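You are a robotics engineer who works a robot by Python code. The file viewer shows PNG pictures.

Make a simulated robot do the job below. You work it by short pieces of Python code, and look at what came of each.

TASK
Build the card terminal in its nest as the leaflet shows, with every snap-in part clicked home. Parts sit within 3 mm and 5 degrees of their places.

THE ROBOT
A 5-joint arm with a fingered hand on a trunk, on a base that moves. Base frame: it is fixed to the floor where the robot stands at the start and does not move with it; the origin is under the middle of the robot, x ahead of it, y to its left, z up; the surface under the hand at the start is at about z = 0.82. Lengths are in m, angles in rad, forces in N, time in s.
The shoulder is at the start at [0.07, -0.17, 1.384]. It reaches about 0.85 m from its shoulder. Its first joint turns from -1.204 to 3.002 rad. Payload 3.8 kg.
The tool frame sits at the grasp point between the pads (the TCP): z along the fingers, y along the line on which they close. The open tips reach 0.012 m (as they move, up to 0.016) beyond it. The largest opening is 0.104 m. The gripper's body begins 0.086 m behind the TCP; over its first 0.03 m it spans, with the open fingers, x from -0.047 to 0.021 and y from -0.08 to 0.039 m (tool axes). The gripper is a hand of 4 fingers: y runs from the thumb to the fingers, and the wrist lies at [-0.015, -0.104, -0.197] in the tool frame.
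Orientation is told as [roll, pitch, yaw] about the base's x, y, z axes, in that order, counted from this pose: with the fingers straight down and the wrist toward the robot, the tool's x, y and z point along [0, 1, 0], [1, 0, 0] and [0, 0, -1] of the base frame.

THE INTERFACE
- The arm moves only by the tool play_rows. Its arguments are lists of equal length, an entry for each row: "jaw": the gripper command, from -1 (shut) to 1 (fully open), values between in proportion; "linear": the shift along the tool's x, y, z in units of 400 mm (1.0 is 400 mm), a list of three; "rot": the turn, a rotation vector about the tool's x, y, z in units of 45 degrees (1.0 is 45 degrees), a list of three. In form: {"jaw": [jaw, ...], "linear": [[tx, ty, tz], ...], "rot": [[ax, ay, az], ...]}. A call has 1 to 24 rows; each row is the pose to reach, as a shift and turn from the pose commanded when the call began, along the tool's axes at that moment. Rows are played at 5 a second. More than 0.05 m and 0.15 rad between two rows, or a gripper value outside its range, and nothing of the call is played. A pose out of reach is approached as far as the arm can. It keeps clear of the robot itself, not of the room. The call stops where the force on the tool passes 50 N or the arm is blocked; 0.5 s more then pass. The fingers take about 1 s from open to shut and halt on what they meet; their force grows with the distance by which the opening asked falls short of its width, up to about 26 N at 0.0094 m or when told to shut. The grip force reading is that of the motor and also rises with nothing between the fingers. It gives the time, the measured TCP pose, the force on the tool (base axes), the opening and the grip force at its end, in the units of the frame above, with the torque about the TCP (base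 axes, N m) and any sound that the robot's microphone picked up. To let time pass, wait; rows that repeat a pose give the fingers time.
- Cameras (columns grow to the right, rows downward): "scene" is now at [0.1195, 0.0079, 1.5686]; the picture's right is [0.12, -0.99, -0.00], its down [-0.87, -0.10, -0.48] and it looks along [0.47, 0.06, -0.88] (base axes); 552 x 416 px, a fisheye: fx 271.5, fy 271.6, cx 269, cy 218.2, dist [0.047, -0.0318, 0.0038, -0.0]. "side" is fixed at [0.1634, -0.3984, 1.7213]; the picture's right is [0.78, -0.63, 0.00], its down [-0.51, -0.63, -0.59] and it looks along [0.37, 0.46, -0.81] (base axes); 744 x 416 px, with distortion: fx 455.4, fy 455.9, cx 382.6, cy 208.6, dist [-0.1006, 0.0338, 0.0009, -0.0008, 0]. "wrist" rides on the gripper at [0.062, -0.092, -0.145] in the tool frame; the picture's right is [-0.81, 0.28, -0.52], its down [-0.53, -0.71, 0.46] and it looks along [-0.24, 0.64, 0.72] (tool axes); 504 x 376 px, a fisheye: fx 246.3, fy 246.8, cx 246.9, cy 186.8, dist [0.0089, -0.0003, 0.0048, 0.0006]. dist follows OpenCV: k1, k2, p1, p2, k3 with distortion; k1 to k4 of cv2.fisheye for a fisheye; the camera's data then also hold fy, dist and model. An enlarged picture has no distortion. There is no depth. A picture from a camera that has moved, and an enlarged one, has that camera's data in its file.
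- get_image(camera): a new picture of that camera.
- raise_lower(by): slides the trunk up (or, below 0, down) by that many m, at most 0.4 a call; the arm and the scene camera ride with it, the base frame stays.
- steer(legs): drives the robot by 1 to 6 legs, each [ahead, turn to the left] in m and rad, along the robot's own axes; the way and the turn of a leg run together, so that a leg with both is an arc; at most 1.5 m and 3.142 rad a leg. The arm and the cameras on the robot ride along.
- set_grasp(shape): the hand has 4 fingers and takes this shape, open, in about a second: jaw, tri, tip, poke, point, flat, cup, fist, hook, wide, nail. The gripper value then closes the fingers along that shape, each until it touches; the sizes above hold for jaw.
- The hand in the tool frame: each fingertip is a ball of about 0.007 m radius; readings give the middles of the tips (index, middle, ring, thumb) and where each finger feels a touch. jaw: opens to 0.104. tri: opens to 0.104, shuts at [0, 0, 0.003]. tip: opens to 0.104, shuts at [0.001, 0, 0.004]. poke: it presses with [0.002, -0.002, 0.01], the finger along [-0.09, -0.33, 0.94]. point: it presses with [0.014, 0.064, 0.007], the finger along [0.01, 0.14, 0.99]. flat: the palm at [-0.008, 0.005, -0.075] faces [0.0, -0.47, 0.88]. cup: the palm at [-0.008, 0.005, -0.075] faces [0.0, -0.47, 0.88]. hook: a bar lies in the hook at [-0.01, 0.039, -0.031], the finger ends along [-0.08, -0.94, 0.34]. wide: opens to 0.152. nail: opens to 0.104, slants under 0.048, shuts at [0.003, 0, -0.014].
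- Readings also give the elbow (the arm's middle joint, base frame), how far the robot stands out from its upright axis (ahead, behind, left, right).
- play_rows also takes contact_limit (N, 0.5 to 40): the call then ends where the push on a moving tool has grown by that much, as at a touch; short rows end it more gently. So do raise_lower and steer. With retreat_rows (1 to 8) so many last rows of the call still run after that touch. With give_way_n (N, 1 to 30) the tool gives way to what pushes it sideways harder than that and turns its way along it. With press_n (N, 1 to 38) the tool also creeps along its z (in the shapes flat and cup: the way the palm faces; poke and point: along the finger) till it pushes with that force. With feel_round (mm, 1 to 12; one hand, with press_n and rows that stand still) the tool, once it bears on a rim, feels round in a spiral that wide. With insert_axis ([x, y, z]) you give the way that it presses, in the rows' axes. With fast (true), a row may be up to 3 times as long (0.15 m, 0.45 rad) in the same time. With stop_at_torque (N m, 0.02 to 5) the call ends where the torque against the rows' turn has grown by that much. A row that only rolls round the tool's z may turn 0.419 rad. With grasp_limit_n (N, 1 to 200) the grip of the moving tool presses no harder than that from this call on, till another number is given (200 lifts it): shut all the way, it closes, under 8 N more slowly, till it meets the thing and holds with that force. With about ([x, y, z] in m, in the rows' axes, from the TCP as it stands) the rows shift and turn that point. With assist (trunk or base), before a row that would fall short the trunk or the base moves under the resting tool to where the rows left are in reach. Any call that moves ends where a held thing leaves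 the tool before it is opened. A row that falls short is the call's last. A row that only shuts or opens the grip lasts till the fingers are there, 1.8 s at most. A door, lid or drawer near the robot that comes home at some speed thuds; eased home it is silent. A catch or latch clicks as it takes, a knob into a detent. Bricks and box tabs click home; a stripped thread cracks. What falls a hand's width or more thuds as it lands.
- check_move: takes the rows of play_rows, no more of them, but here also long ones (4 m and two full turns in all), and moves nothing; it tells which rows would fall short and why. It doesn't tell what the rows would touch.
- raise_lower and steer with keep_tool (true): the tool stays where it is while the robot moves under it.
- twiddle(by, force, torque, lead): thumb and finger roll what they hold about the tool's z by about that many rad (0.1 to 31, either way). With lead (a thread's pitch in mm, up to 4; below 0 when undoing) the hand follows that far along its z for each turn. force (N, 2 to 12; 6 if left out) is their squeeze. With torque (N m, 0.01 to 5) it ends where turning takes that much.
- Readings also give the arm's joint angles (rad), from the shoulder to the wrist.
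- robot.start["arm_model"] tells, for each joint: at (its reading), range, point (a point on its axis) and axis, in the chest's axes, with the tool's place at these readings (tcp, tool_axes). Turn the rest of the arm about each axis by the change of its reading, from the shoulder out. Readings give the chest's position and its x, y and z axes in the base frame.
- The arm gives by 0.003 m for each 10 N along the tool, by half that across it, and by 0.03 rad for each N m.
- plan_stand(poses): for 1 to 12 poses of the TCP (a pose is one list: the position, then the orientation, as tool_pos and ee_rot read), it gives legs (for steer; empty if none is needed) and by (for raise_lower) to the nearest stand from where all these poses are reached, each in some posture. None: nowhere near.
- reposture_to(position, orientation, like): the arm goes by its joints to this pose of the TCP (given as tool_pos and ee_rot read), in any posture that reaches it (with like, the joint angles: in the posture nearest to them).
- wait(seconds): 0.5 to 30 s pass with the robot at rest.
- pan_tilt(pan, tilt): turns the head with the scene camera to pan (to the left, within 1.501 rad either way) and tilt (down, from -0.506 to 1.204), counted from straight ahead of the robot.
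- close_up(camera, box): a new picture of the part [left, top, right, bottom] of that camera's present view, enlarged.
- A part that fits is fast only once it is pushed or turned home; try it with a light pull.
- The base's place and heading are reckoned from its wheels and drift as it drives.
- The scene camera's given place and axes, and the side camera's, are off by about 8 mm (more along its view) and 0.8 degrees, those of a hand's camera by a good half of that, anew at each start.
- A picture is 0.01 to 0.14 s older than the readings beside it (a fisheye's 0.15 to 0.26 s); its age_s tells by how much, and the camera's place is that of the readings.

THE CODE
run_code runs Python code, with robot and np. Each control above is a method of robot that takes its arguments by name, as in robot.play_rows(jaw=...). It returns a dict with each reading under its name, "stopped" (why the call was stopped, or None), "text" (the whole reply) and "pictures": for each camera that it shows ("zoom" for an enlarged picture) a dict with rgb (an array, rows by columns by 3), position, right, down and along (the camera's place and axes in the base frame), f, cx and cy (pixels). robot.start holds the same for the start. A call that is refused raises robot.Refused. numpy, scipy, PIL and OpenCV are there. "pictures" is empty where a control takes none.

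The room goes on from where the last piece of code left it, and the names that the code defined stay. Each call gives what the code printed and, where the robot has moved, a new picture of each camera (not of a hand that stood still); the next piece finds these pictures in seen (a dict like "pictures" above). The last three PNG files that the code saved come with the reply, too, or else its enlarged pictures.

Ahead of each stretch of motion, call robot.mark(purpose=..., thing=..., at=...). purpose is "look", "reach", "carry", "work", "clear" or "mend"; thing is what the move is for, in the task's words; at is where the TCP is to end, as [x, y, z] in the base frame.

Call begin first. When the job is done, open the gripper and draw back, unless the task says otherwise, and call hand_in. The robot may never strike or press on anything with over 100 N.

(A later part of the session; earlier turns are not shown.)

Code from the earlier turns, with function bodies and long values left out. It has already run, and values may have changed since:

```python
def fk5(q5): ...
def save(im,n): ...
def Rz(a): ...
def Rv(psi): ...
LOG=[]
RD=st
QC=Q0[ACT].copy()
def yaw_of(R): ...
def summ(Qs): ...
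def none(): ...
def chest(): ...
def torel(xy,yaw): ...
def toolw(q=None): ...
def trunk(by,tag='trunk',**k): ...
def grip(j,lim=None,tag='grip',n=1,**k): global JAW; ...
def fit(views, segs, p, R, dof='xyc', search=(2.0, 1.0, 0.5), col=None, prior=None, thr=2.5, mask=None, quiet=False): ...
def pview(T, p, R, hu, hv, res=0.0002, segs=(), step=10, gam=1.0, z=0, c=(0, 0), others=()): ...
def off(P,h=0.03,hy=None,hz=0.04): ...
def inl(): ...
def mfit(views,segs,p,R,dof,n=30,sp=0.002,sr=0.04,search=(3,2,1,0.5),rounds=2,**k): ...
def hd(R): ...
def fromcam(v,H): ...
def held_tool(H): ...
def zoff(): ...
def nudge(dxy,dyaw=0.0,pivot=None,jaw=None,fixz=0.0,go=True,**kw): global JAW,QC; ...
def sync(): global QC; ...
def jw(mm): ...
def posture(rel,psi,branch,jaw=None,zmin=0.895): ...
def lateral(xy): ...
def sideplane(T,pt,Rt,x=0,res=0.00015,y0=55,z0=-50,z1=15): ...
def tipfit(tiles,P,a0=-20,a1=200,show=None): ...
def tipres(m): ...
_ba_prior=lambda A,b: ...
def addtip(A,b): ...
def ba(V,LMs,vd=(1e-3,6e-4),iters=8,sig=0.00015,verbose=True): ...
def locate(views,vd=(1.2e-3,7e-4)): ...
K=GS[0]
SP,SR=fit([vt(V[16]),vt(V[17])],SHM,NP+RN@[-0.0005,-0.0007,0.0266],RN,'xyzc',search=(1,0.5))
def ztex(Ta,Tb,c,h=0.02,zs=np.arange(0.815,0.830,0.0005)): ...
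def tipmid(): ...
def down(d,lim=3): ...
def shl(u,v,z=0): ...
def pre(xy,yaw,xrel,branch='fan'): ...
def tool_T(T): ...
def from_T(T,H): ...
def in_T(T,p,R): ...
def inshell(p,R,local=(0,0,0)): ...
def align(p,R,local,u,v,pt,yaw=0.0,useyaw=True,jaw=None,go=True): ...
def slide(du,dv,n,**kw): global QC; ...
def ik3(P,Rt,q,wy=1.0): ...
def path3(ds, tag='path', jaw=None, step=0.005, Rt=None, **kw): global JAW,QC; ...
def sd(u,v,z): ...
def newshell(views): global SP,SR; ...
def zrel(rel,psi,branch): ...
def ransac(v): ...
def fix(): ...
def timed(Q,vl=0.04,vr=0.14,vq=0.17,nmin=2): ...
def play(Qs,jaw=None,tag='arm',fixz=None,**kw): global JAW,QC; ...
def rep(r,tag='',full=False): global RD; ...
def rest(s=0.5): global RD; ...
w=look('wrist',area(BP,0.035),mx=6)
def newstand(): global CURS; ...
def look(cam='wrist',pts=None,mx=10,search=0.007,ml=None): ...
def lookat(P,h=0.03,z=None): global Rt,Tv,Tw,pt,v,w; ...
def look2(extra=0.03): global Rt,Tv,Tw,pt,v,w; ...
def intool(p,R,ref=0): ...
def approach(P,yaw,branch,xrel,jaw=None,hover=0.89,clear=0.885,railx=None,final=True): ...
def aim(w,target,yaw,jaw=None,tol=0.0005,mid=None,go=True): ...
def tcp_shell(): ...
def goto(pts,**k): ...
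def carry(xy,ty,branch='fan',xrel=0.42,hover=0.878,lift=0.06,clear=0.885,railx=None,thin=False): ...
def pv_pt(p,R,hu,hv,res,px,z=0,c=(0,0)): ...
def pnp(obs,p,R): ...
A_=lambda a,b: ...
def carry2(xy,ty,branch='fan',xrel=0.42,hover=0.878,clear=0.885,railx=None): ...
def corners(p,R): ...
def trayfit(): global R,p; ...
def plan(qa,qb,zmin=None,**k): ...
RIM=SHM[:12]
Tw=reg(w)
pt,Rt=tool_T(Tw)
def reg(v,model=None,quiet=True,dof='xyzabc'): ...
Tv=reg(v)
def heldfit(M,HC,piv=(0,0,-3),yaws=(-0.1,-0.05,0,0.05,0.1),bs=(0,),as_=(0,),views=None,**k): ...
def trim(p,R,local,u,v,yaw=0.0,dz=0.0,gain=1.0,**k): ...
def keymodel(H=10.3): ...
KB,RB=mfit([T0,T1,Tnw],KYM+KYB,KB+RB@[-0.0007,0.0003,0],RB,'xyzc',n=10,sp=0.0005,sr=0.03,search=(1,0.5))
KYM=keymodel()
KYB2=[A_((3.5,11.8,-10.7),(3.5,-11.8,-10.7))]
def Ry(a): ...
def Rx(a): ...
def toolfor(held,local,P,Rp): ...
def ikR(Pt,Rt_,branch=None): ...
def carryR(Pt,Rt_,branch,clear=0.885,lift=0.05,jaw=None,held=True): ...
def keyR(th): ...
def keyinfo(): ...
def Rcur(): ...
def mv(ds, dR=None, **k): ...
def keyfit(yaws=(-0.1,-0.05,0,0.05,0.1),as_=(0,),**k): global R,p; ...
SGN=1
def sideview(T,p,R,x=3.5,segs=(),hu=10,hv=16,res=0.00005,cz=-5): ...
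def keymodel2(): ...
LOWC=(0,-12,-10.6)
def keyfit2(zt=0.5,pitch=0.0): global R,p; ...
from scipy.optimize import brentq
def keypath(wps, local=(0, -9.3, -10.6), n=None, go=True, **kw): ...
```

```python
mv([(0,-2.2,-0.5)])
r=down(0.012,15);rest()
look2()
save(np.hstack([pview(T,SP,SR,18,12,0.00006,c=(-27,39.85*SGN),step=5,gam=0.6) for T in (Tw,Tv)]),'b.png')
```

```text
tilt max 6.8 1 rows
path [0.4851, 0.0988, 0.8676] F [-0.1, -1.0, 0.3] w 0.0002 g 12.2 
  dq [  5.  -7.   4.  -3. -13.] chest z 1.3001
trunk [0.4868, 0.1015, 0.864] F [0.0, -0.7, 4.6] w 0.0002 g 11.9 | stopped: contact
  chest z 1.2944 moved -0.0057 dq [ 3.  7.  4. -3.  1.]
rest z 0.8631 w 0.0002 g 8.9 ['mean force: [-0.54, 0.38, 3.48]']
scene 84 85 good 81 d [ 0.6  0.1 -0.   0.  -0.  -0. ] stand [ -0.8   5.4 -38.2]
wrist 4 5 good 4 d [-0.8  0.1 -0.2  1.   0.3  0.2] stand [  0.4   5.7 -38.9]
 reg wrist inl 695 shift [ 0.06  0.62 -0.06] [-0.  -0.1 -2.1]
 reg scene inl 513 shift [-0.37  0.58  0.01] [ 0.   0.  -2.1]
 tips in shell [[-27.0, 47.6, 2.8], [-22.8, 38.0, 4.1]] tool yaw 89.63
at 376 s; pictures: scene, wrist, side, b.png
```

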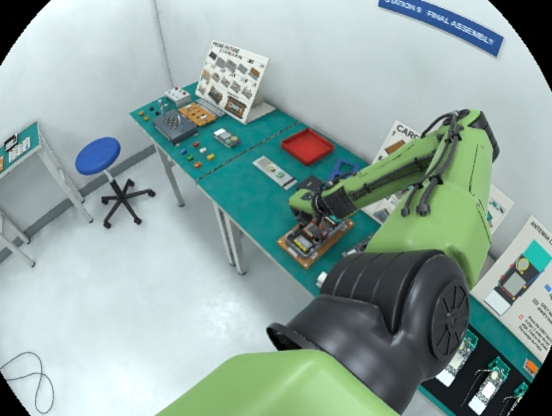

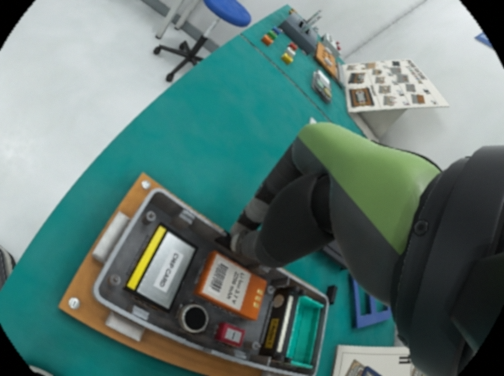

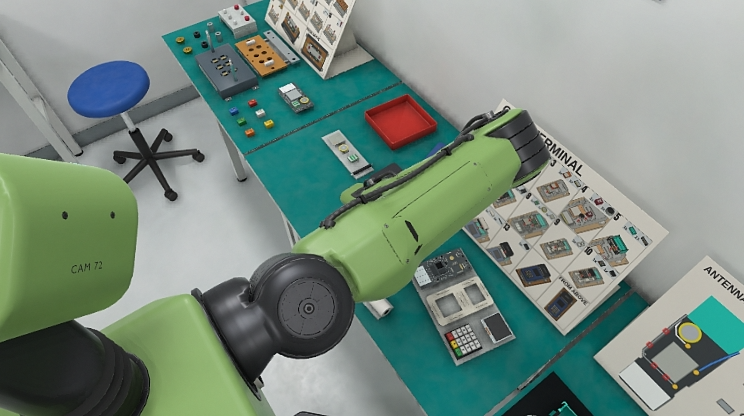

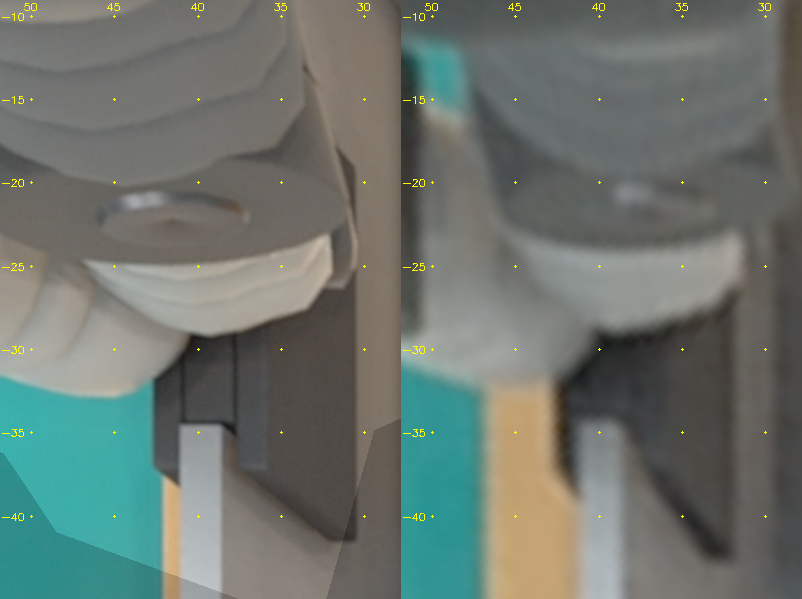

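```python
print(r['text']);print([k for k in r.keys()])
print(robot.start['text'][:1500] if 'text' in robot.start else '')
none()
```

```text
time: 375.5
tool_pos: [0.4868, 0.1015, 0.864]
ee_rot: [-0.12, 0.003, 1.546]
ft_force: [0.0, -0.7, 4.6]
moment: [-0.06, -0.01, -0.03]
gripper_width: 0.0002
grip_force: 11.9
shape: tip
fingertips: [[0.0036, 0.0023, 0.0034], [-0.0089, -0.002, -0.0585], [-0.0255, -0.004, -0.0644], [-0.0007, -0.0061, 0.0017]]
joint angles: [-0.932, 1.634, 0.0, 1.997, 0.0, -0.532, 1.573]
elbow: [0.5648, -0.1588, 1.2839]
trunk travel left (down, up): [-0.746, 0.194]
robot x, y, heading: [0.0528, -0.2542, 1.559]
stands out: [0.409, 0.272, 0.309, 0.574]
chest position: [0.0519, -0.2585, 1.2944]
chest axes: [[0.0112, 0.9999, 0.0], [-0.9999, 0.0112, 0.0003], [0.0003, 0.0, 1.0]]
head pan, tilt: [-0.75, 0.951]
stopped: the force on the tool changed by as much as was asked; the commanded pose is now the measured one
['stopped', 'text', 'time', 'tool_pos', 'ee_rot', 'ft_force', 'moment', 'gripper_width', 'grip_force', 'shape', 'fingertips', 'joint angles', 'elbow', 'trunk travel left (down, up)', 'robot x, y, heading', 'stands out', 'chest position', 'chest axes', 'head pan, tilt', 'pictures']
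time: 0.0
tool_pos: [0.4731, -0.3855, 1.0279]
ee_rot: [-0.001, -0.001, -0.001]
ft_force: [0.1, 0.0, 0.0]
moment: [0.0, -0.02, 0.0]
gripper_width: 0.1039
grip_force: 0.0
shape: jaw
fingertips: [[0.0061, 0.0584, 0.003], [-0.0106, 0.059, 0.004], [-0.0279, 0.0588, -0.0006], [0.0006, -0.0583, 0.0019]]
joint angles: [-0.925, 2.129, 0.0, 1.918, 0.0, -0.347, 2.129]
elbow: [0.2341, -0.4573, 1.4702]
trunk travel left (down, up): [-0.836, 0.104]
robot x, y, heading: [-0.0001, 0.0005, -0.004]
stands out: [0.55, 0.272, 0.309, 0.533]
chest position: [0.0004, -0.0005, 1.3836]
chest axes: [[1.0, 0.0, 0.0], [0.0, 1.0, 0.0003], [0.0, -0.0003, 1.0]]
head pan, tilt: [0.119, 1.073]
at 376 s; pictures: none, as the robot has not moved
```

```python
trunk(-0.0045);rest();none()
```

```text
trunk [0.4839, 0.1016, 0.8643] F [-1.1, -3.3, 19.6] w 0.0002 g 7.5 | touch: [[0.0004, -0.002, 0.0054], -, -, [-0.0032, -0.0048, 0.0082]]
  chest z 1.2899 moved -0.0044 dq [-2. 15.  5. -9. 15.]
rest z 0.8641 w 0.0002 g 12.3 ['mean force: [0.02, -3.63, 18.96]', 'touch: [[0.0024, -0.0023, 0.0071], -, -, [-0.0058, -0.0062, 0.0082]]']
at 377 s; pictures: scene, wrist, side
```

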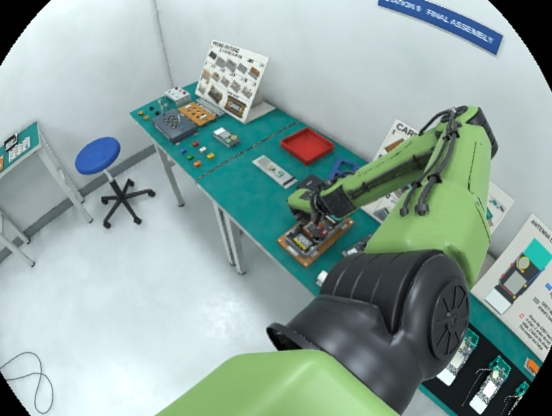

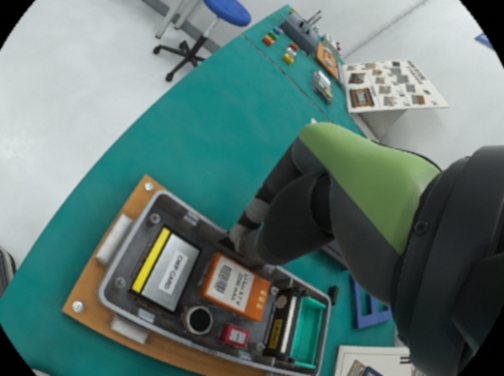

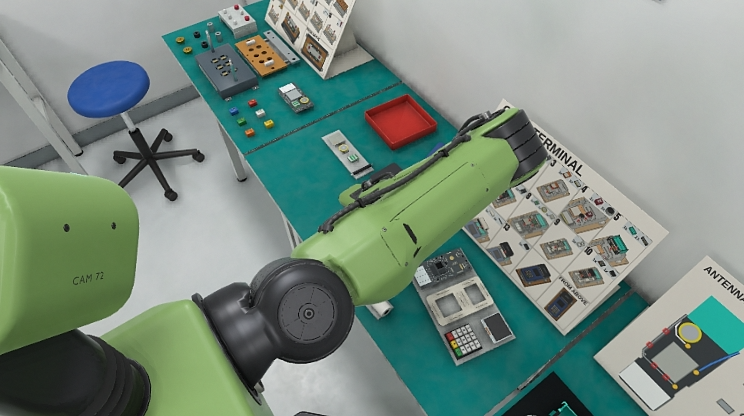

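```python
robot.mark(purpose='reach',thing='side key',at=[KB[0],KB[1],0.833])
qb=ikR(np.r_[KB[:2],0.87],Rv(hd(RB)),'down');zr=np.array([fk5(q)[0][2] for q in plan(QC,qb)]);print(zr,torel(KB,0))
trunk(0.886-zr.min()-chest()[0][2])
Qs=timed(plan(QC,qb));summ(Qs);play(Qs,jw(13),grasp_limit_n=6)
trunk(0.866-toolw()[0][2]);rest()
lookat(KB,0.02)
Rk=RB@Rz(np.pi)
p,R=mfit([Tw],KYM+KYB2,KB,Rk,'xy',n=8,sp=0.0008,search=(1,0.5));intool(p,R,np.pi)
save(np.hstack([pview(T,p,R,22,25,0.0001,KYM+KYB2,step=5,gam=0.6) for T in (Tw,Tv)]),'a.png')
```

```text
[-0.4291 -0.4506 -0.4701 -0.489  -0.508  -0.5267 -0.5443 -0.5593 -0.5701 -0.5755 -0.5758 -0.5758 -0.5755 -0.5711 -0.5635] (array([ 0.3832, -0.5962]), np.float64(-1.520568162321662))
trunk [0.4877, 0.1005, 1.0312] F [0.3, -0.2, 0.0] w 0.0002 g 11.9 
  chest z 1.4614 moved 0.1716 dq [ 0. -6. -4.  3. -6.]
15 rows; min [ 0.2762 -0.5955 -0.5759] max [ 0.3823 -0.4268 -0.4328] tilt 5.5
arm [0.6529, 0.116, 0.8966] F [0.0, -1.0, 0.0] w 0.0128 g 0.0 
  dq [ 3. -0. -8.  3.  1.] chest z 1.4615
trunk [0.6535, 0.1153, 0.8649] F [-0.1, 0.5, -0.3] w 0.0128 g 0.0 
  chest z 1.4316 moved -0.0299 dq [  7.  -3. -20.  13.  -1.]
rest z 0.8644 w 0.0128 g 0.0 ['mean force: [0.19, 0.01, -0.18]']
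scene 180 180 good 176 d [-0.1 -0.8  0.6  0.   0.7  1. ] stand [  0.8   4.9 -37.7]
wrist 20 57 good 48 d [ 0.1  1.3  0.1 -0.   0.9 -0.6] stand [ -0.5   4.7 -37.3]
fit inl 86/123 moved mm/mrad [0. 0. 0. 0. 0. 0.] sd [0.05 0.15]
 in tool [ 0.83  1.08 31.59] yaw 0.07 slope u,v 0.0 0.0 tips [[0.5, 12.9, 3.9], [0.6, -15.2, 2.9]]
at 387 s; pictures: scene, wrist, side, a.png
```

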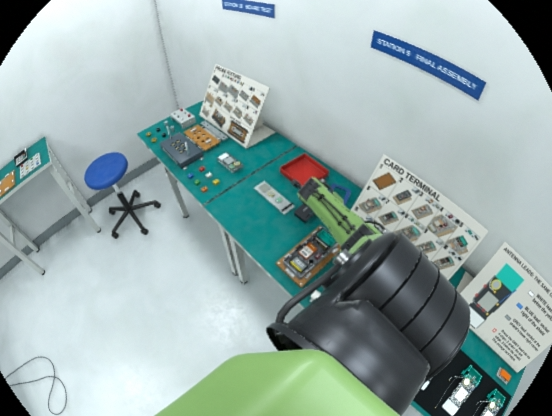

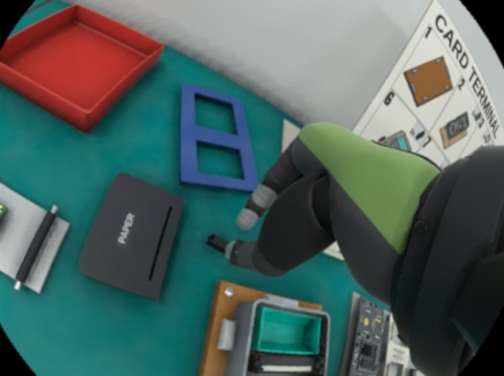

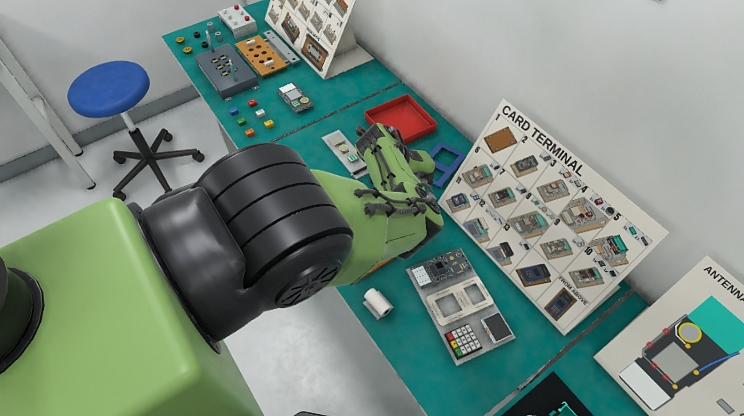

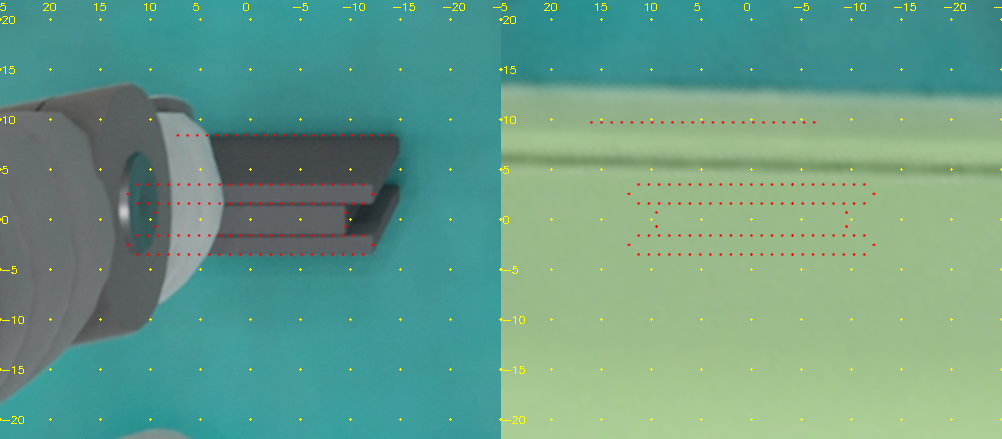

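```python
G=p.copy();G[2]=0.8298
z=aim(w,G,hd(R)+np.pi,mid=[0.0008,-0.0007,0.0035]);print(z,G)
down(z-G[2],2);rest()
lookat(KB,0.02)
p,R=mfit([Tw],KYM+KYB2,KB,Rk,'xy',n=8,sp=0.0008,search=(1,0.5));intool(p,R,np.pi)
e=Rt.T@(p-pt)*1000
if inl()>55 and abs(e[0]-0.8)<2 and abs(e[1]+0.7)<1.6 and e[2]<1.6:
    grip(-1,6);rest();lookat(KB,0.02);keyfit2(zt=(pt[2]-KB[2])*1000);ZK=(pt[2]-KB[2])*1000
else: save(pview(Tw,p,R,22,25,0.0001,KYM+KYB2,step=5,gam=0.6),'a.png')
```

```text
nudge [ 1.56 -0.38] yaw 0.07 dz -0.51
nudge [0.6538, 0.116, 0.8636] F [-0.4, 0.1, 0.5] w 0.0128 g 0.0 
  dq [ 10.  -5. -22.  12.  -3.]
0.8606752086459295 [0.6558 0.0953 0.8298]
trunk [0.6543, 0.1162, 0.8337] F [0.3, 0.1, -0.5] w 0.0128 g 0.0 
  chest z 1.4001 moved -0.0327 dq [  8.  -5. -19.   9.  -3.]
rest z 0.8336 w 0.0128 g 0.0 ['mean force: [0.34, 0.23, -0.03]']
scene 183 180 good 180 d [ 0.4 -0.2  0.1  0.   0.5  0.7] stand [ -0.3   5.3 -38.2]
wrist 18 37 good 36 d [ 0.8  0.3  0.5 -0.   0.9 -0.1] stand [ -1.3   5.  -37.9]
fit inl 97/123 moved mm/mrad [0.01 0.   0.   0.   0.   0.  ] sd [0.06 0.16]
 in tool [ 0.8  -0.35  0.98] yaw 0.09 slope u,v 0.0 0.0 tips [[0.5, 12.9, 3.9], [0.6, -15.2, 2.9]]
grip [0.6548, 0.1158, 0.8337] F [-0.2, -0.5, 1.1] w 0.0 g 5.8 | mean force: [-0.13, -0.03, 0.08] | touch: [[0.0013, 0.0037, 0.0048], -, -, [-0.0001, -0.0022, 0.0033]]
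  tips [[2.1, 7.7, 4.7], [-9.7, -3.9, -51.4], [-24.7, -7.3, -60.4], [0.1, -8.3, 4.0]]
rest z 0.8338 w 0.0 g 6.2 ['mean force: [-0.21, 0.18, 0.1]', 'touch: [[0.0007, 0.0045, 0.0043], -, -, [-0.0004, -0.0037, 0.0036]]']
scene 183 180 good 180 d [ 0.3 -0.1  0.   0.   0.5  0.7] stand [ -0.3   5.5 -38.2]
wrist 14 39 good 37 d [ 0.8  0.4  0.4  0.   0.9 -0.1] stand [ -1.3   5.1 -37.9]
42
 in tool [ 2.73 -0.65  1.12] yaw 4.50 slope u,v 0.4 0.1 tips [[2.1, 7.7, 4.7], [0.1, -8.3, 4.0]]
 key yaw -95.0 pitch 0.0 roll(+v side up) -0.4 low [140.63  76.93 -35.78] high [138.49  52.77 -35.86] top [139.64  64.97 -25.17]
at 392 s; pictures: scene, wrist, side, a.png
```

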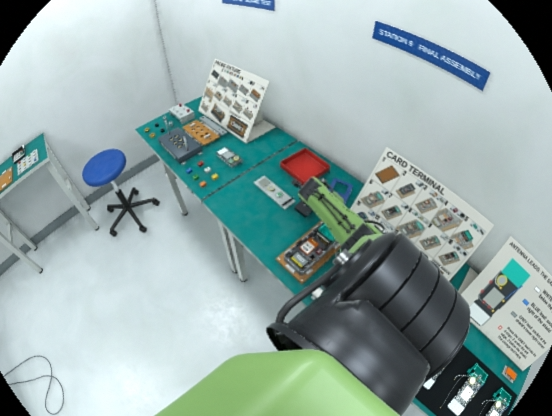

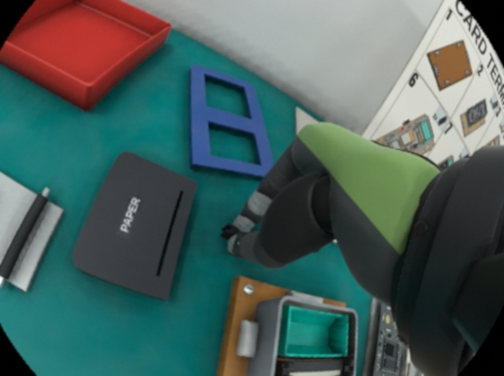

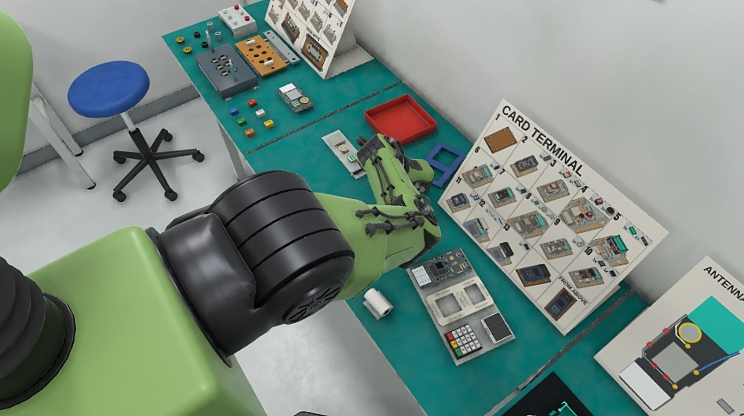

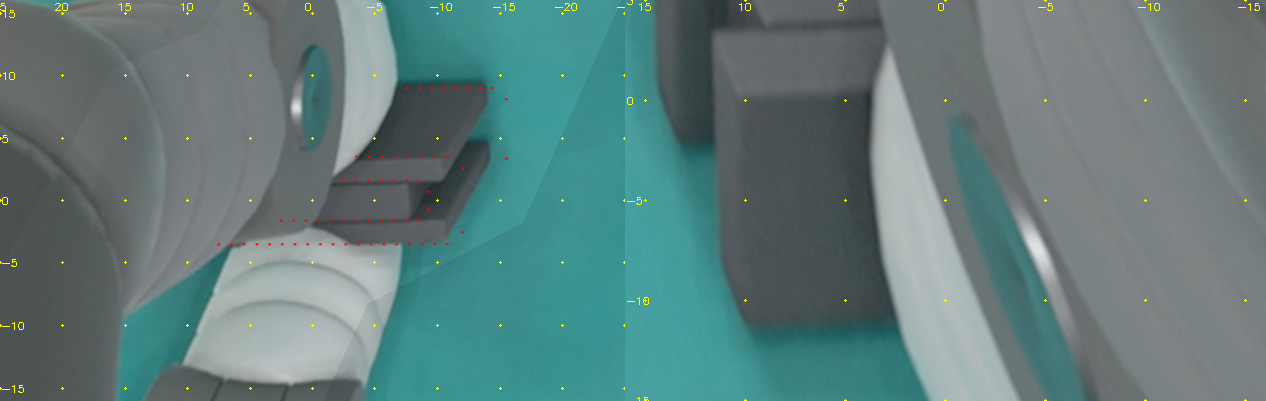

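```python
KY4=keymodel2();KY4=KY4+KY4[5:]*3
def keyfit2(zt=0.5,pitch=0.0):
    global p,R
    best=(-1,)
    for yw in (-2,0,2,4,6):
      for dx in (0.3,1.0,1.7,2.4):
        R1=Rt@np.array([[0,-1,0],[-1,0,0],[0,0,-1.]])@Rx(np.radians(pitch))@Rz(np.radians(yw));p1=pt+Rt@np.array([dx,-0.4,zt])/1000
        q=fit([Tw],KY4,p1,R1,'xybc',search=(0.8,0.6,0.4),prior=dict(b=0.02),quiet=True)
        if inl()>best[0]: best=(inl(),)+q
    p,R=best[1:];print(best[0]);intool(p,R,np.pi);keyinfo()
    save(np.hstack([pview(Tw,p,R,16,25,0.00008,KY4,step=5,gam=0.6),sideview(Tw,p,R)]),'a.png')
ZK=0.9;keyfit2(ZK)
HC=in_T(Tw,p,R@Rz(np.radians(-2)));off(KB,0.02)
SGN=-1
Pt,Rt_=toolfor(held_tool(HC),LOWC,shl(-33.0,-39.85,9),keyR(8));print(Pt,np.degrees(yaw_of(Rt_)),Rt_[:,2])
robot.mark(purpose='carry',thing='side key',at=(Pt-[0,0,0.021]).tolist())
carryR(Pt,Rt_,'fan',clear=0.887)
look2();keyfit2(ZK)
```

```text
60
 in tool [ 1.31 -0.46  0.9 ] yaw 6.15 slope u,v 0.4 0.1 tips [[2.1, 7.7, 4.7], [0.1, -8.3, 4.0]]
 key yaw -93.4 pitch 0.0 roll(+v side up) -0.4 low [140.23  75.53 -35.55] high [138.8   51.33 -35.64] top [139.6   63.56 -24.95]
[0.4883 0.0011 0.8809] 82.73129552521465 [ 0.1395 -0.0067 -0.9902]
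trunk [0.6554, 0.1154, 0.8962] F [0.3, -0.4, -0.2] w 0.0 g 5.7 | touch: [[0.0015, 0.0029, 0.0049], -, -, [-0.0005, -0.0038, 0.0038]]
  chest z 1.4596 moved 0.0595 dq [-5.  2. 11. -3.  1.]
rest z 0.8965 w 0.0 g 6.3 ['mean force: [0.08, -0.19, 0.52]', 'touch: [[0.0013, 0.0027, 0.0049], -, -, [0.0004, -0.0046, 0.0043]]']
15 rows; min [ 0.2739 -0.5911 -0.5762] max [ 0.381  -0.4241 -0.5233] tilt 8.0
arm [0.4891, 0.0149, 0.9355] F [-0.1, -0.2, -1.0] w 0.0 g 6.5 | touch: [[0.0022, 0.0029, 0.0051], -, -, [0.0015, -0.0042, 0.0043]]
  dq [ 3. -2. -0.  2.  0.] chest z 1.4597
trunk [0.4893, 0.0136, 0.8802] F [-0.4, 0.6, 0.0] w 0.0 g 5.3 | touch: [[0.0022, 0.0037, 0.0052], -, -, [0.0011, -0.0038, 0.0041]]
  chest z 1.4083 moved -0.0514 dq [  8. -14. -10.   7. -10.]
rest z 0.88 w 0.0 g 6.5 ['mean force: [0.49, -0.28, 0.28]', 'touch: [[0.0022, 0.003, 0.0048], -, -, [0.0009, -0.0044, 0.0046]]']
scene 158 157 good 153 d [-0.1 -0.3  0.2  0.   0.4  0.5] stand [  0.1   5.7 -38.3]
wrist 31 30 good 25 d [-1.1 -2.9  0.7  0.5 -0.2 -0.4] stand [  0.2   5.7 -38.4]
 reg wrist inl 452 shift [0.83 0.34 0.22] [-0.   0.1 -3.6]
 reg scene inl 569 shift [0.47 0.94 0.01] [ 0.   0.  -0.6]
 tips in shell [[-21.2, -32.8, 17.9], [-21.4, -48.9, 19.7]] tool yaw 85.84
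54
 in tool [ 1.46 -0.8   0.9 ] yaw 1.92 slope u,v -0.4 7.7 tips [[2.1, 7.7, 4.7], [0.9, -8.5, 2.8]]
 key yaw -2.3 pitch 7.7 roll(+v side up) 0.5 low [-32.14 -40.73   9.45] high [ -8.12 -41.7   12.62] top [-21.69 -41.24  21.57]
at 399 s; pictures: scene, wrist, side, a.png
```

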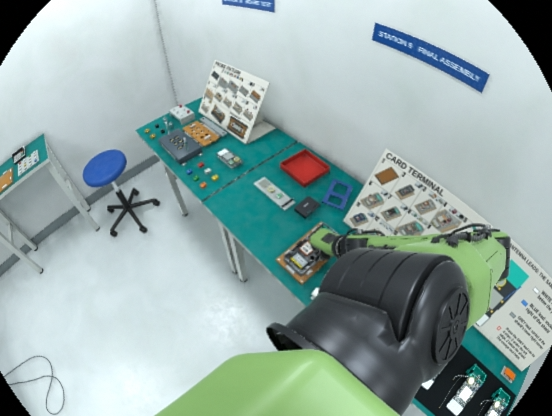

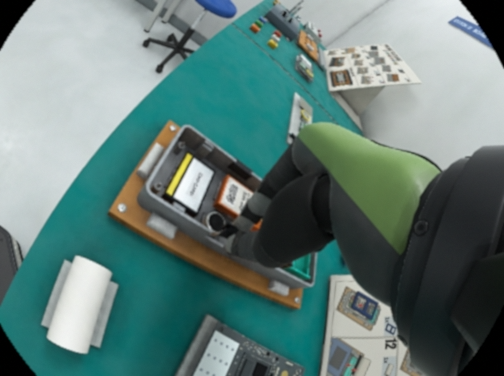

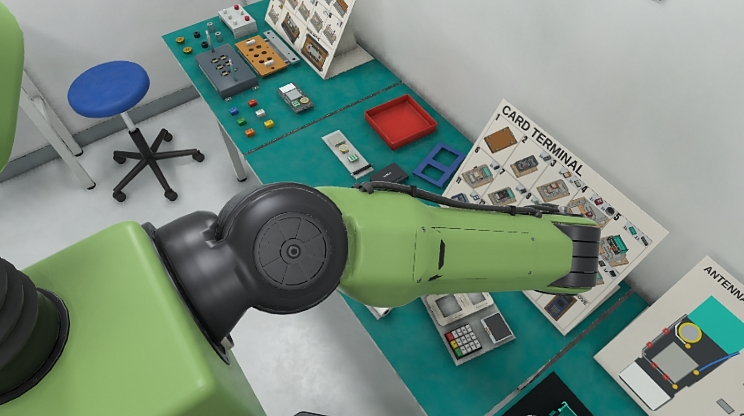

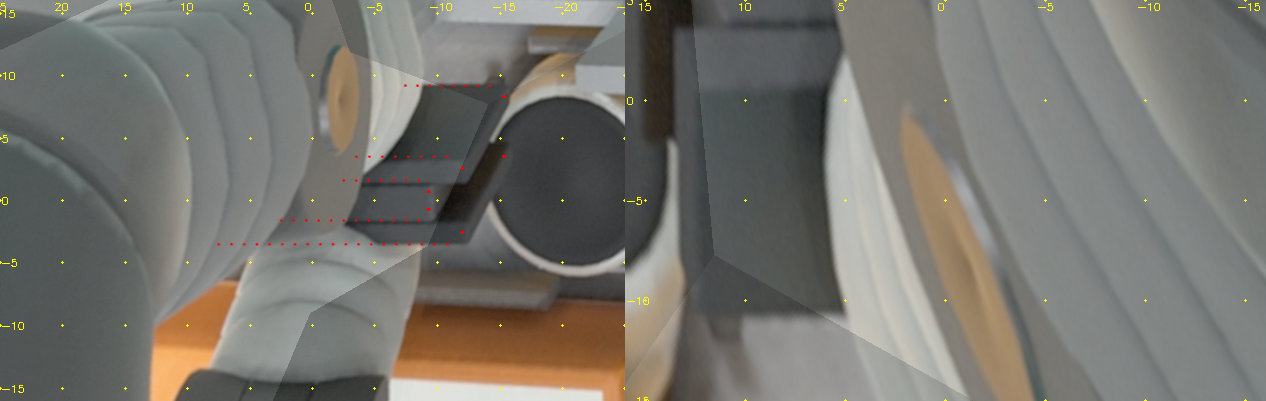

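```python
print(RD['elbow'])
mv([(-1.3,1.2,-1.5)],Rz(np.radians(1.8)))
down(0.0092,1.5);rest()
look2();keyfit2(ZK)
save(np.hstack([pview(T,SP,SR,18,12,0.00006,RIM,c=(-30,39.85*SGN),step=5,gam=0.6) for T in (Tw,Tv)]),'b.png')
```

```text
[0.508, -0.3058, 1.2608]
tilt max 8.2 1 rows
path [0.4891, 0.016, 0.8792] F [-0.8, -0.1, -0.1] w 0.0 g 5.8 | touch: [[0.0018, 0.0023, 0.0046], -, -, [0.0016, -0.0042, 0.0038]]
  dq [ 10. -20. -12.   7. -21.] chest z 1.4083
trunk [0.4889, 0.0142, 0.8703] F [1.6, 0.4, 1.1] w 0.0 g 6.3 | touch: [[0.0013, 0.0028, 0.0048], -, -, [0.0009, -0.0042, 0.0038]]
  chest z 1.3997 moved -0.0086 dq [ 11. -25. -14.   9. -26.]
rest z 0.8703 w 0.0 g 6.0 ['mean force: [0.05, 0.26, 0.25]', 'touch: [[0.0017, 0.0024, 0.0056], -, -, [0.002, -0.0038, 0.0045]]']
scene 155 155 good 152 d [-0.3 -0.2  0.1  0.   0.3  0.4] stand [ -0.1   5.9 -38.6]
wrist 29 28 good 19 d [-0.4 -1.2  2.1  0.8 -0.5 -0.2] stand [  0.4   6.4 -39.5]
 reg wrist inl 499 shift [ 0.82  1.22 -0.92] [ 0.   0.1 -4.8]
 reg scene inl 573 shift [0.32 0.84 0.01] [ 0.  0. -1.]
 tips in shell [[-23.1, -32.5, 8.2], [-22.8, -48.7, 9.8]] tool yaw 87.78
51
 in tool [ 1.85 -1.01  0.89] yaw 0.03 slope u,v -1.2 8.1 tips [[2.1, 7.7, 4.7], [0.9, -8.5, 2.8]]
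 key yaw -2.4 pitch 8.2 roll(+v side up) 1.3 low [-34.07 -40.57  -0.47] high [-10.08 -41.56   2.87] top [-23.72 -41.24  11.73]
at 401 s; pictures: scene, wrist, side, a.png, b.png
```

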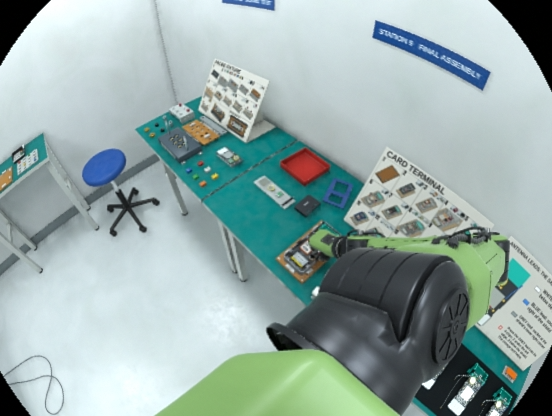

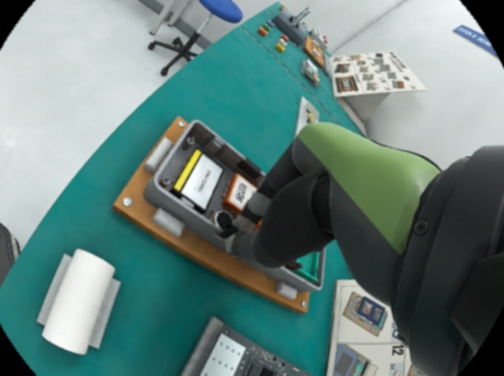

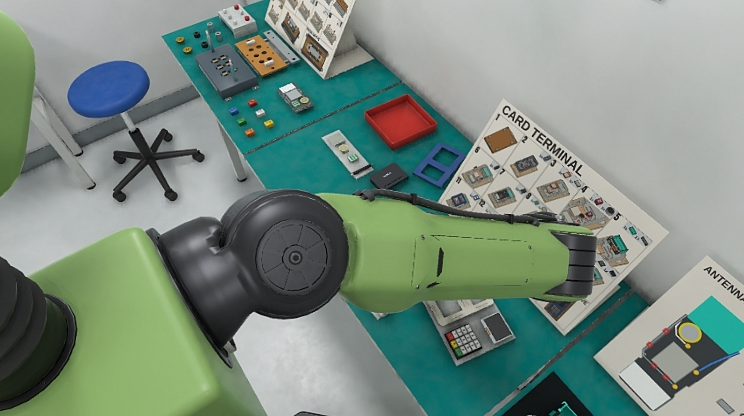

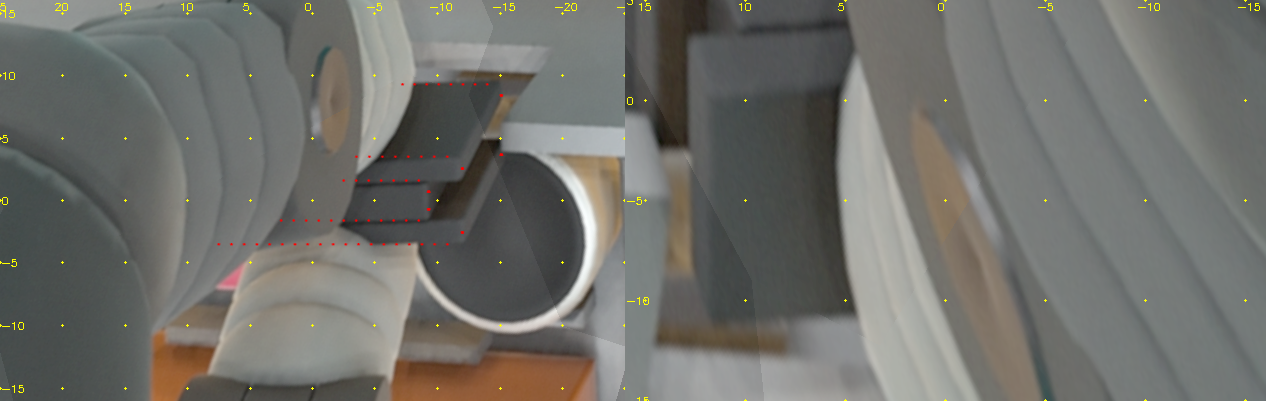

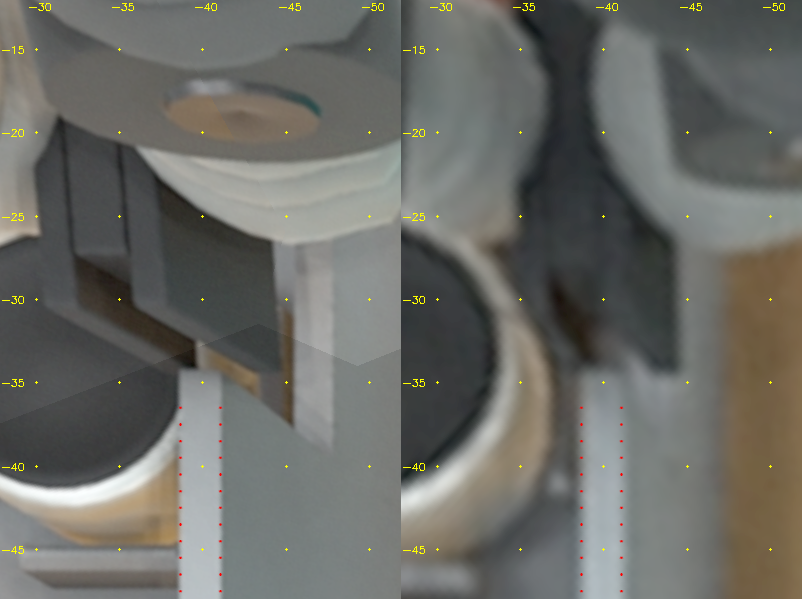

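```python
mv([(0.2,1.5,-0.9)],Rz(np.radians(1.6)));rest()
look2();keyfit2(ZK)
save(np.hstack([pview(T,SP,SR,18,12,0.00006,RIM,c=(-30,39.85*SGN),step=5,gam=0.6) for T in (Tw,Tv)]),'b.png')
```

```text
tilt max 8.4 1 rows
path [0.4886, 0.0169, 0.8684] F [-0.3, -0.1, 0.1] w 0.0 g 5.8 | touch: [[0.0023, 0.0028, 0.0042], -, -, [0.0016, -0.0029, 0.0038]]
  dq [ 16. -29. -15.   6. -32.] chest z 1.3997
rest z 0.8685 w 0.0 g 6.4 ['mean force: [-0.04, 0.1, 0.05]', 'touch: [[0.002, 0.0031, 0.0054], -, -, [0.0012, -0.004, 0.0038]]']
scene 155 156 good 153 d [-0.1 -0.1  0.1  0.   0.3  0.4] stand [ -0.2   5.9 -38.6]
wrist 32 30 good 21 d [ 0.4 -2.3  0.7  0.4  0.3 -0.3] stand [  0.2   5.4 -38.2]
 reg wrist inl 499 shift [ 0.6   0.97 -0.73] [ 0.   0.1 -4.2]
 reg scene inl 578 shift [0.39 0.83 0.01] [ 0.  0. -1.]
 tips in shell [[-23.0, -31.3, 6.9], [-22.6, -47.7, 7.2]] tool yaw 89.28
48
 in tool [ 2.05 -0.11  0.9 ] yaw 4.04 slope u,v -1.3 8.6 tips [[2.3, 6.7, 4.8], [1.5, -9.8, 4.1]]
 key yaw 3.1 pitch 8.6 roll(+v side up) 1.4 low [-33.73 -38.51  -1.72] high [ -9.78 -37.21   1.83] top [-23.46 -38.21  10.56]
at 402 s; pictures: scene, wrist, side, a.png, b.png
```

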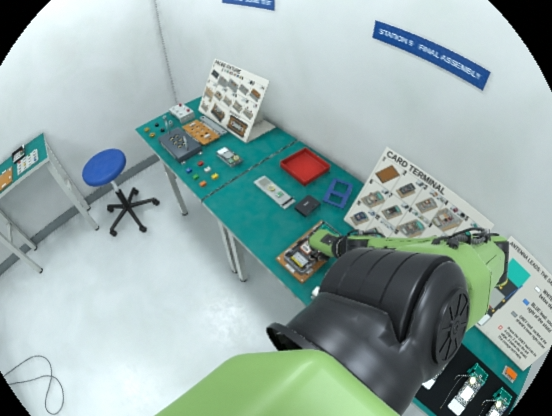

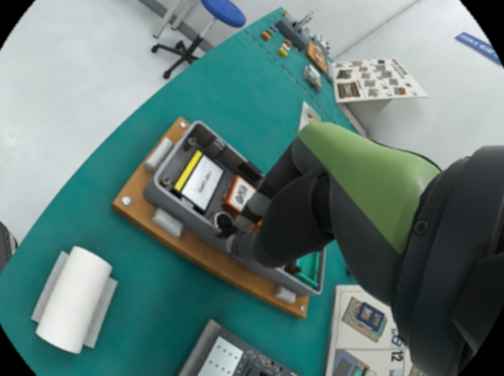

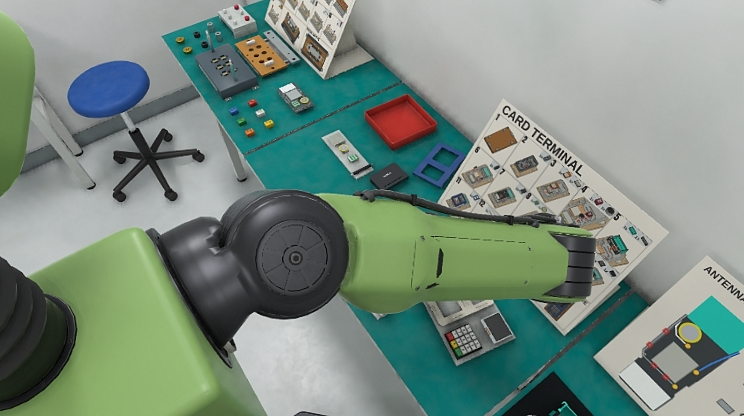

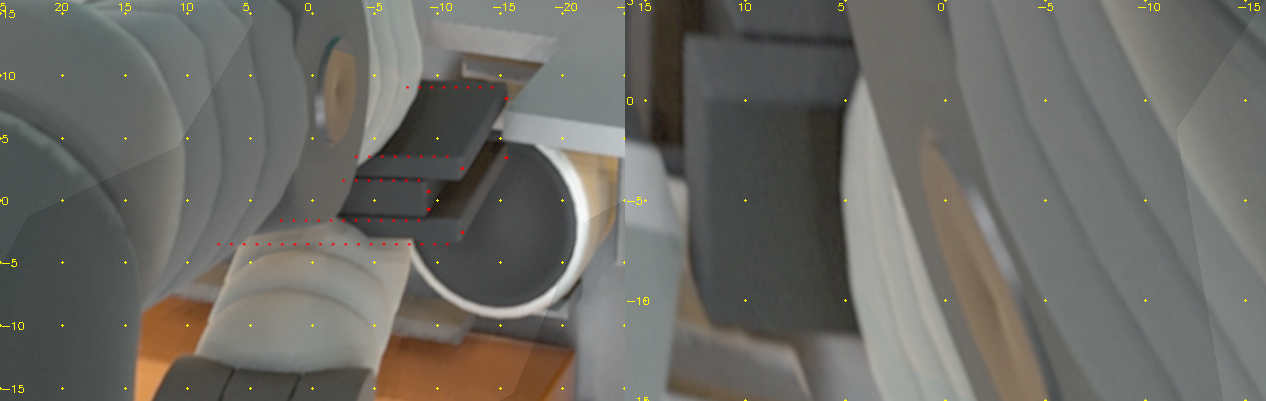

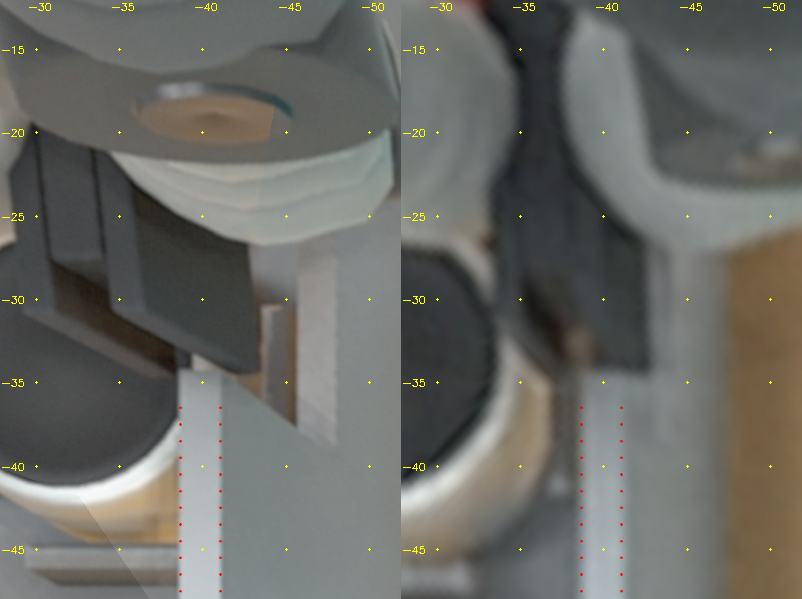

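```python
mv([(-0.5,-0.8,0),(-1.4,-1.2,0),(-2.8,-1.3,0)],step=0.001,contact_limit=3);rest()
look2();keyfit2(ZK)
save(np.hstack([pview(T,SP,SR,18,12,0.00006,RIM,c=(-30,39.85*SGN),step=5,gam=0.6) for T in (Tw,Tv)]),'b.png')
```

```text
tilt max 8.4 4 rows
path [0.4859, 0.0159, 0.8681] F [0.4, 0.1, 0.0] w 0.0 g 6.5 | touch: [[0.0017, 0.0028, 0.0048], -, -, [0.0008, -0.0046, 0.0034]]
  dq [ 13. -26. -17.  10. -27.] chest z 1.3997
rest z 0.868 w 0.0 g 6.0 ['mean force: [0.2, 0.6, 0.02]', 'touch: [[0.0023, 0.003, 0.0051], -, -, [0.0009, -0.0042, 0.0032]]']
scene 156 157 good 154 d [-0.2 -0.2  0.1  0.   0.3  0.4] stand [ -0.1   5.8 -38.5]
wrist 29 28 good 22 d [ 0.5 -1.2  2.3  1.1 -0.4 -0.6] stand [  0.5   6.  -39.3]
 reg wrist inl 565 shift [ 0.53  0.41 -0.83] [ 0.1  0.1 -2.2]
 reg scene inl 557 shift [ 0.09  0.15 -0.  ] [ 0.   0.  -0.4]
 tips in shell [[-25.3, -32.0, 6.7], [-24.9, -48.3, 7.0]] tool yaw 89.03
56
 in tool [ 1.55 -0.77  0.9 ] yaw 4.82 slope u,v -0.9 8.3 tips [[2.3, 6.7, 4.8], [1.5, -9.8, 4.1]]
 key yaw 3.7 pitch 8.4 roll(+v side up) 0.9 low [-35.6  -39.98  -1.82] high [-11.64 -38.42   1.61] top [-25.28 -39.49  10.42]
at 404 s; pictures: scene, wrist, side, a.png, b.png
```

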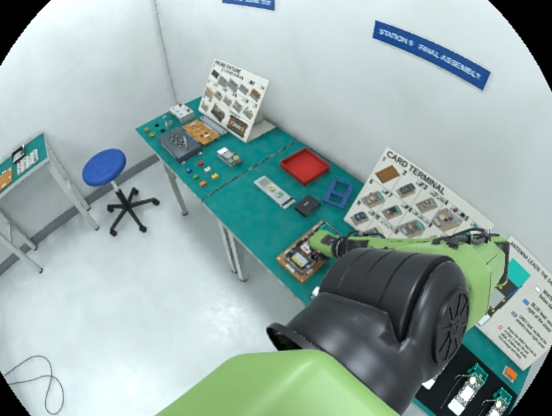

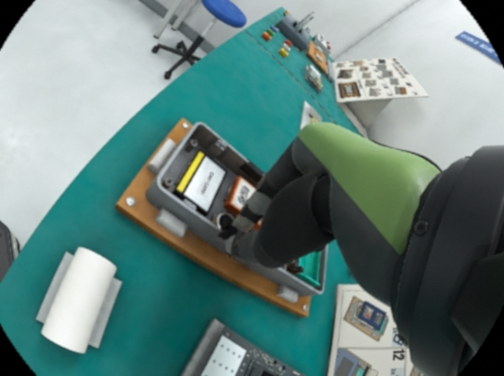

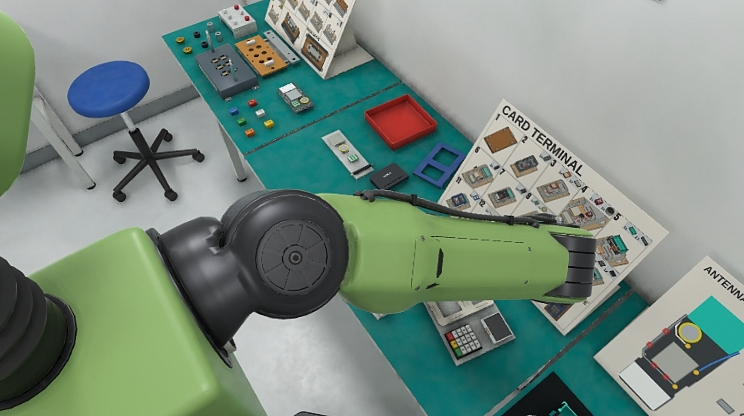

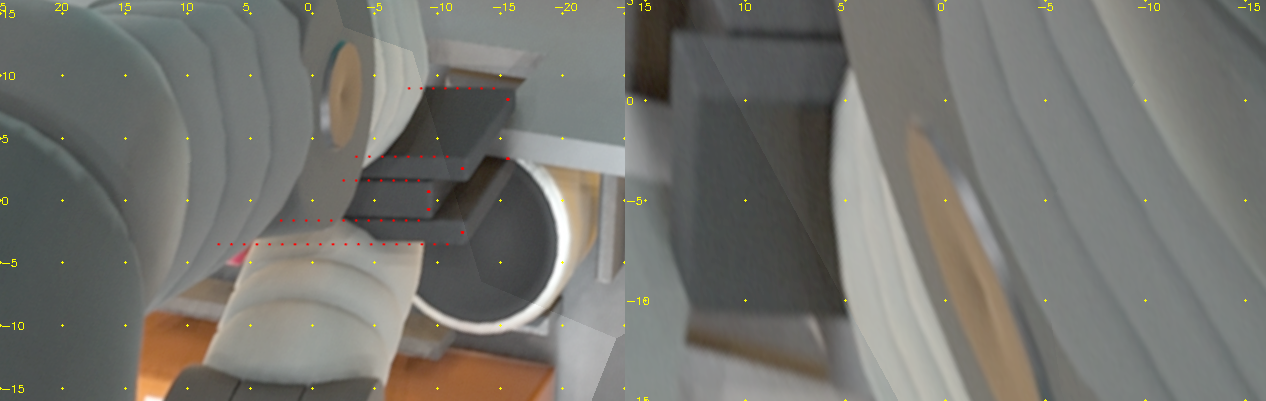

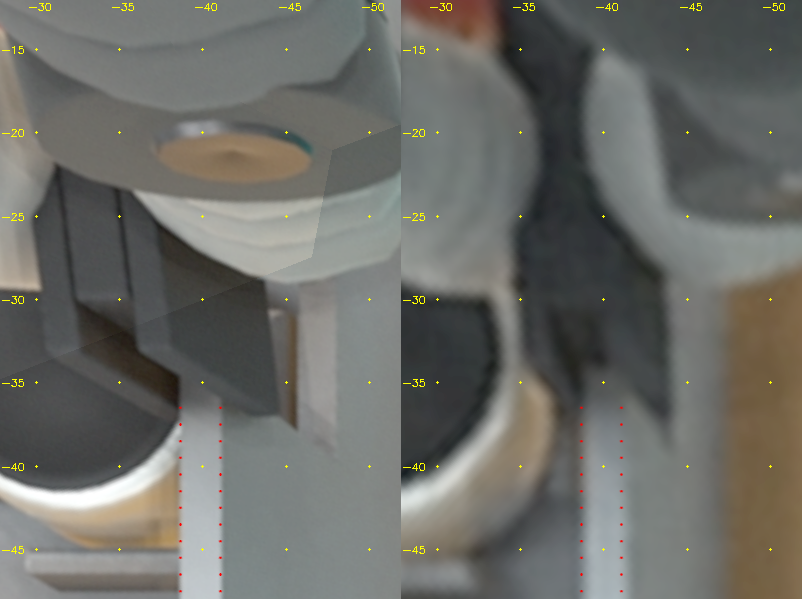

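```python
def keypath2(wps,local=(0,-9.3,-10.6),go=True,**kw):
    # wps: (du,dv,dz,dyaw); the hand pitches by what the five joints need
    Pw,Rw=toolw();W=Pw+Rw@(Rt.T@(p+R@(np.array(local)*K/1000)-pt));Qs=[];prev=np.zeros(4);pit=0
    for wp in wps:
        wp=np.array(wp,float);m=max(1,int(np.ceil(np.abs(wp-prev)[:3].max()/1.5)))
        for i in range(m):
            a=prev+(wp-prev)*(i+1)/m
            def sol(x):
                D=SR@Rz(np.radians(a[3]))@Ry(np.radians(x))@SR.T;P=W+sd(*a[:3])+D@(Pw-W);q=ikR(P,D@Rw);return q,toolw(q)[0][2]-P[2]
            pit=brentq(lambda x:sol(x)[1],-6,14);Qs.append(sol(pit)[0])
        prev=wp;print(wp,'levelled %.1f'%pit)
    if go: return play(Qs,None,'path',**kw)
WP=[(-1.0,0,0,-2.5),(-1.1,0,-3,-2.5),(-0.9,0,-6,-2.5),(-0.7,0,-10.5,-2.5)]
keypath2(WP,go=False);none()
```

```text
[-1.   0.   0.  -2.5] levelled 1.2
[-1.1  0.  -3.  -2.5] levelled 0.3
[-0.9  0.  -6.  -2.5] levelled -0.4
[ -0.7   0.  -10.5  -2.5] levelled -1.2
at 404 s; pictures: none, as the robot has not moved
```

```python
keypath2([(-1.0,0,-0.2,-2.5),(-1.1,0,-3,-2.5),(-0.9,0,-6,-2.5),(-0.7,0,-10.5,-2.5)],contact_limit=3);rest()
look2()
save(np.hstack([pview(T,SP,SR,20,12,0.00006,RIM,c=(-25,39.85*SGN),step=5,gam=0.6) for T in (Tw,Tv)]),'b.png')
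```

```text
[-1.   0.  -0.2 -2.5] levelled 1.2
[-1.1  0.  -3.  -2.5] levelled 0.3
[-0.9  0.  -6.  -2.5] levelled -0.4
[ -0.7   0.  -10.5  -2.5] levelled -1.2
path [0.4847, 0.0151, 0.8661] F [1.4, -0.8, 0.3] w 0.0 g 6.4 | touch: [[0.0009, 0.0028, 0.0051], -, -, [0.0012, -0.0041, 0.0046]] | stopped in row 5: the force on the tool changed by as much as was asked; the commanded pose now lies on the row's line, as far along as the tool got
  dq [-14.  26.  -0.  26.  47.] chest z 1.3997
STOPPED stopped in row 5: the force on the tool changed by as much as was asked; the commanded pose now lies on the row's line, as far along as the tool got
rest z 0.867 w 0.0 g 6.0 ['mean force: [1.21, -0.1, 0.77]', 'touch: [[0.0015, 0.003, 0.0049], -, -, [0.0009, -0.0033, 0.0035]]']
scene 162 162 good 159 d [-0.1 -0.2  0.1  0.   0.3  0.4] stand [ -0.2   5.7 -38.6]
wrist 25 26 good 18 d [2.9 0.2 3.1 0.4 0.5 1.3] stand [  1.2   6.2 -38.8]
 reg wrist inl 521 shift [ 0.45 -0.14 -1.91] [-0.  -0.  -2.2]
 reg scene inl 565 shift [-0.56  0.02  0.  ] [ 0.  0. -2.]
 tips in shell [[-25.9, -31.3, 3.7], [-25.6, -48.0, 4.2]] tool yaw 86.58
at 406 s; pictures: scene, wrist, side, b.png
```

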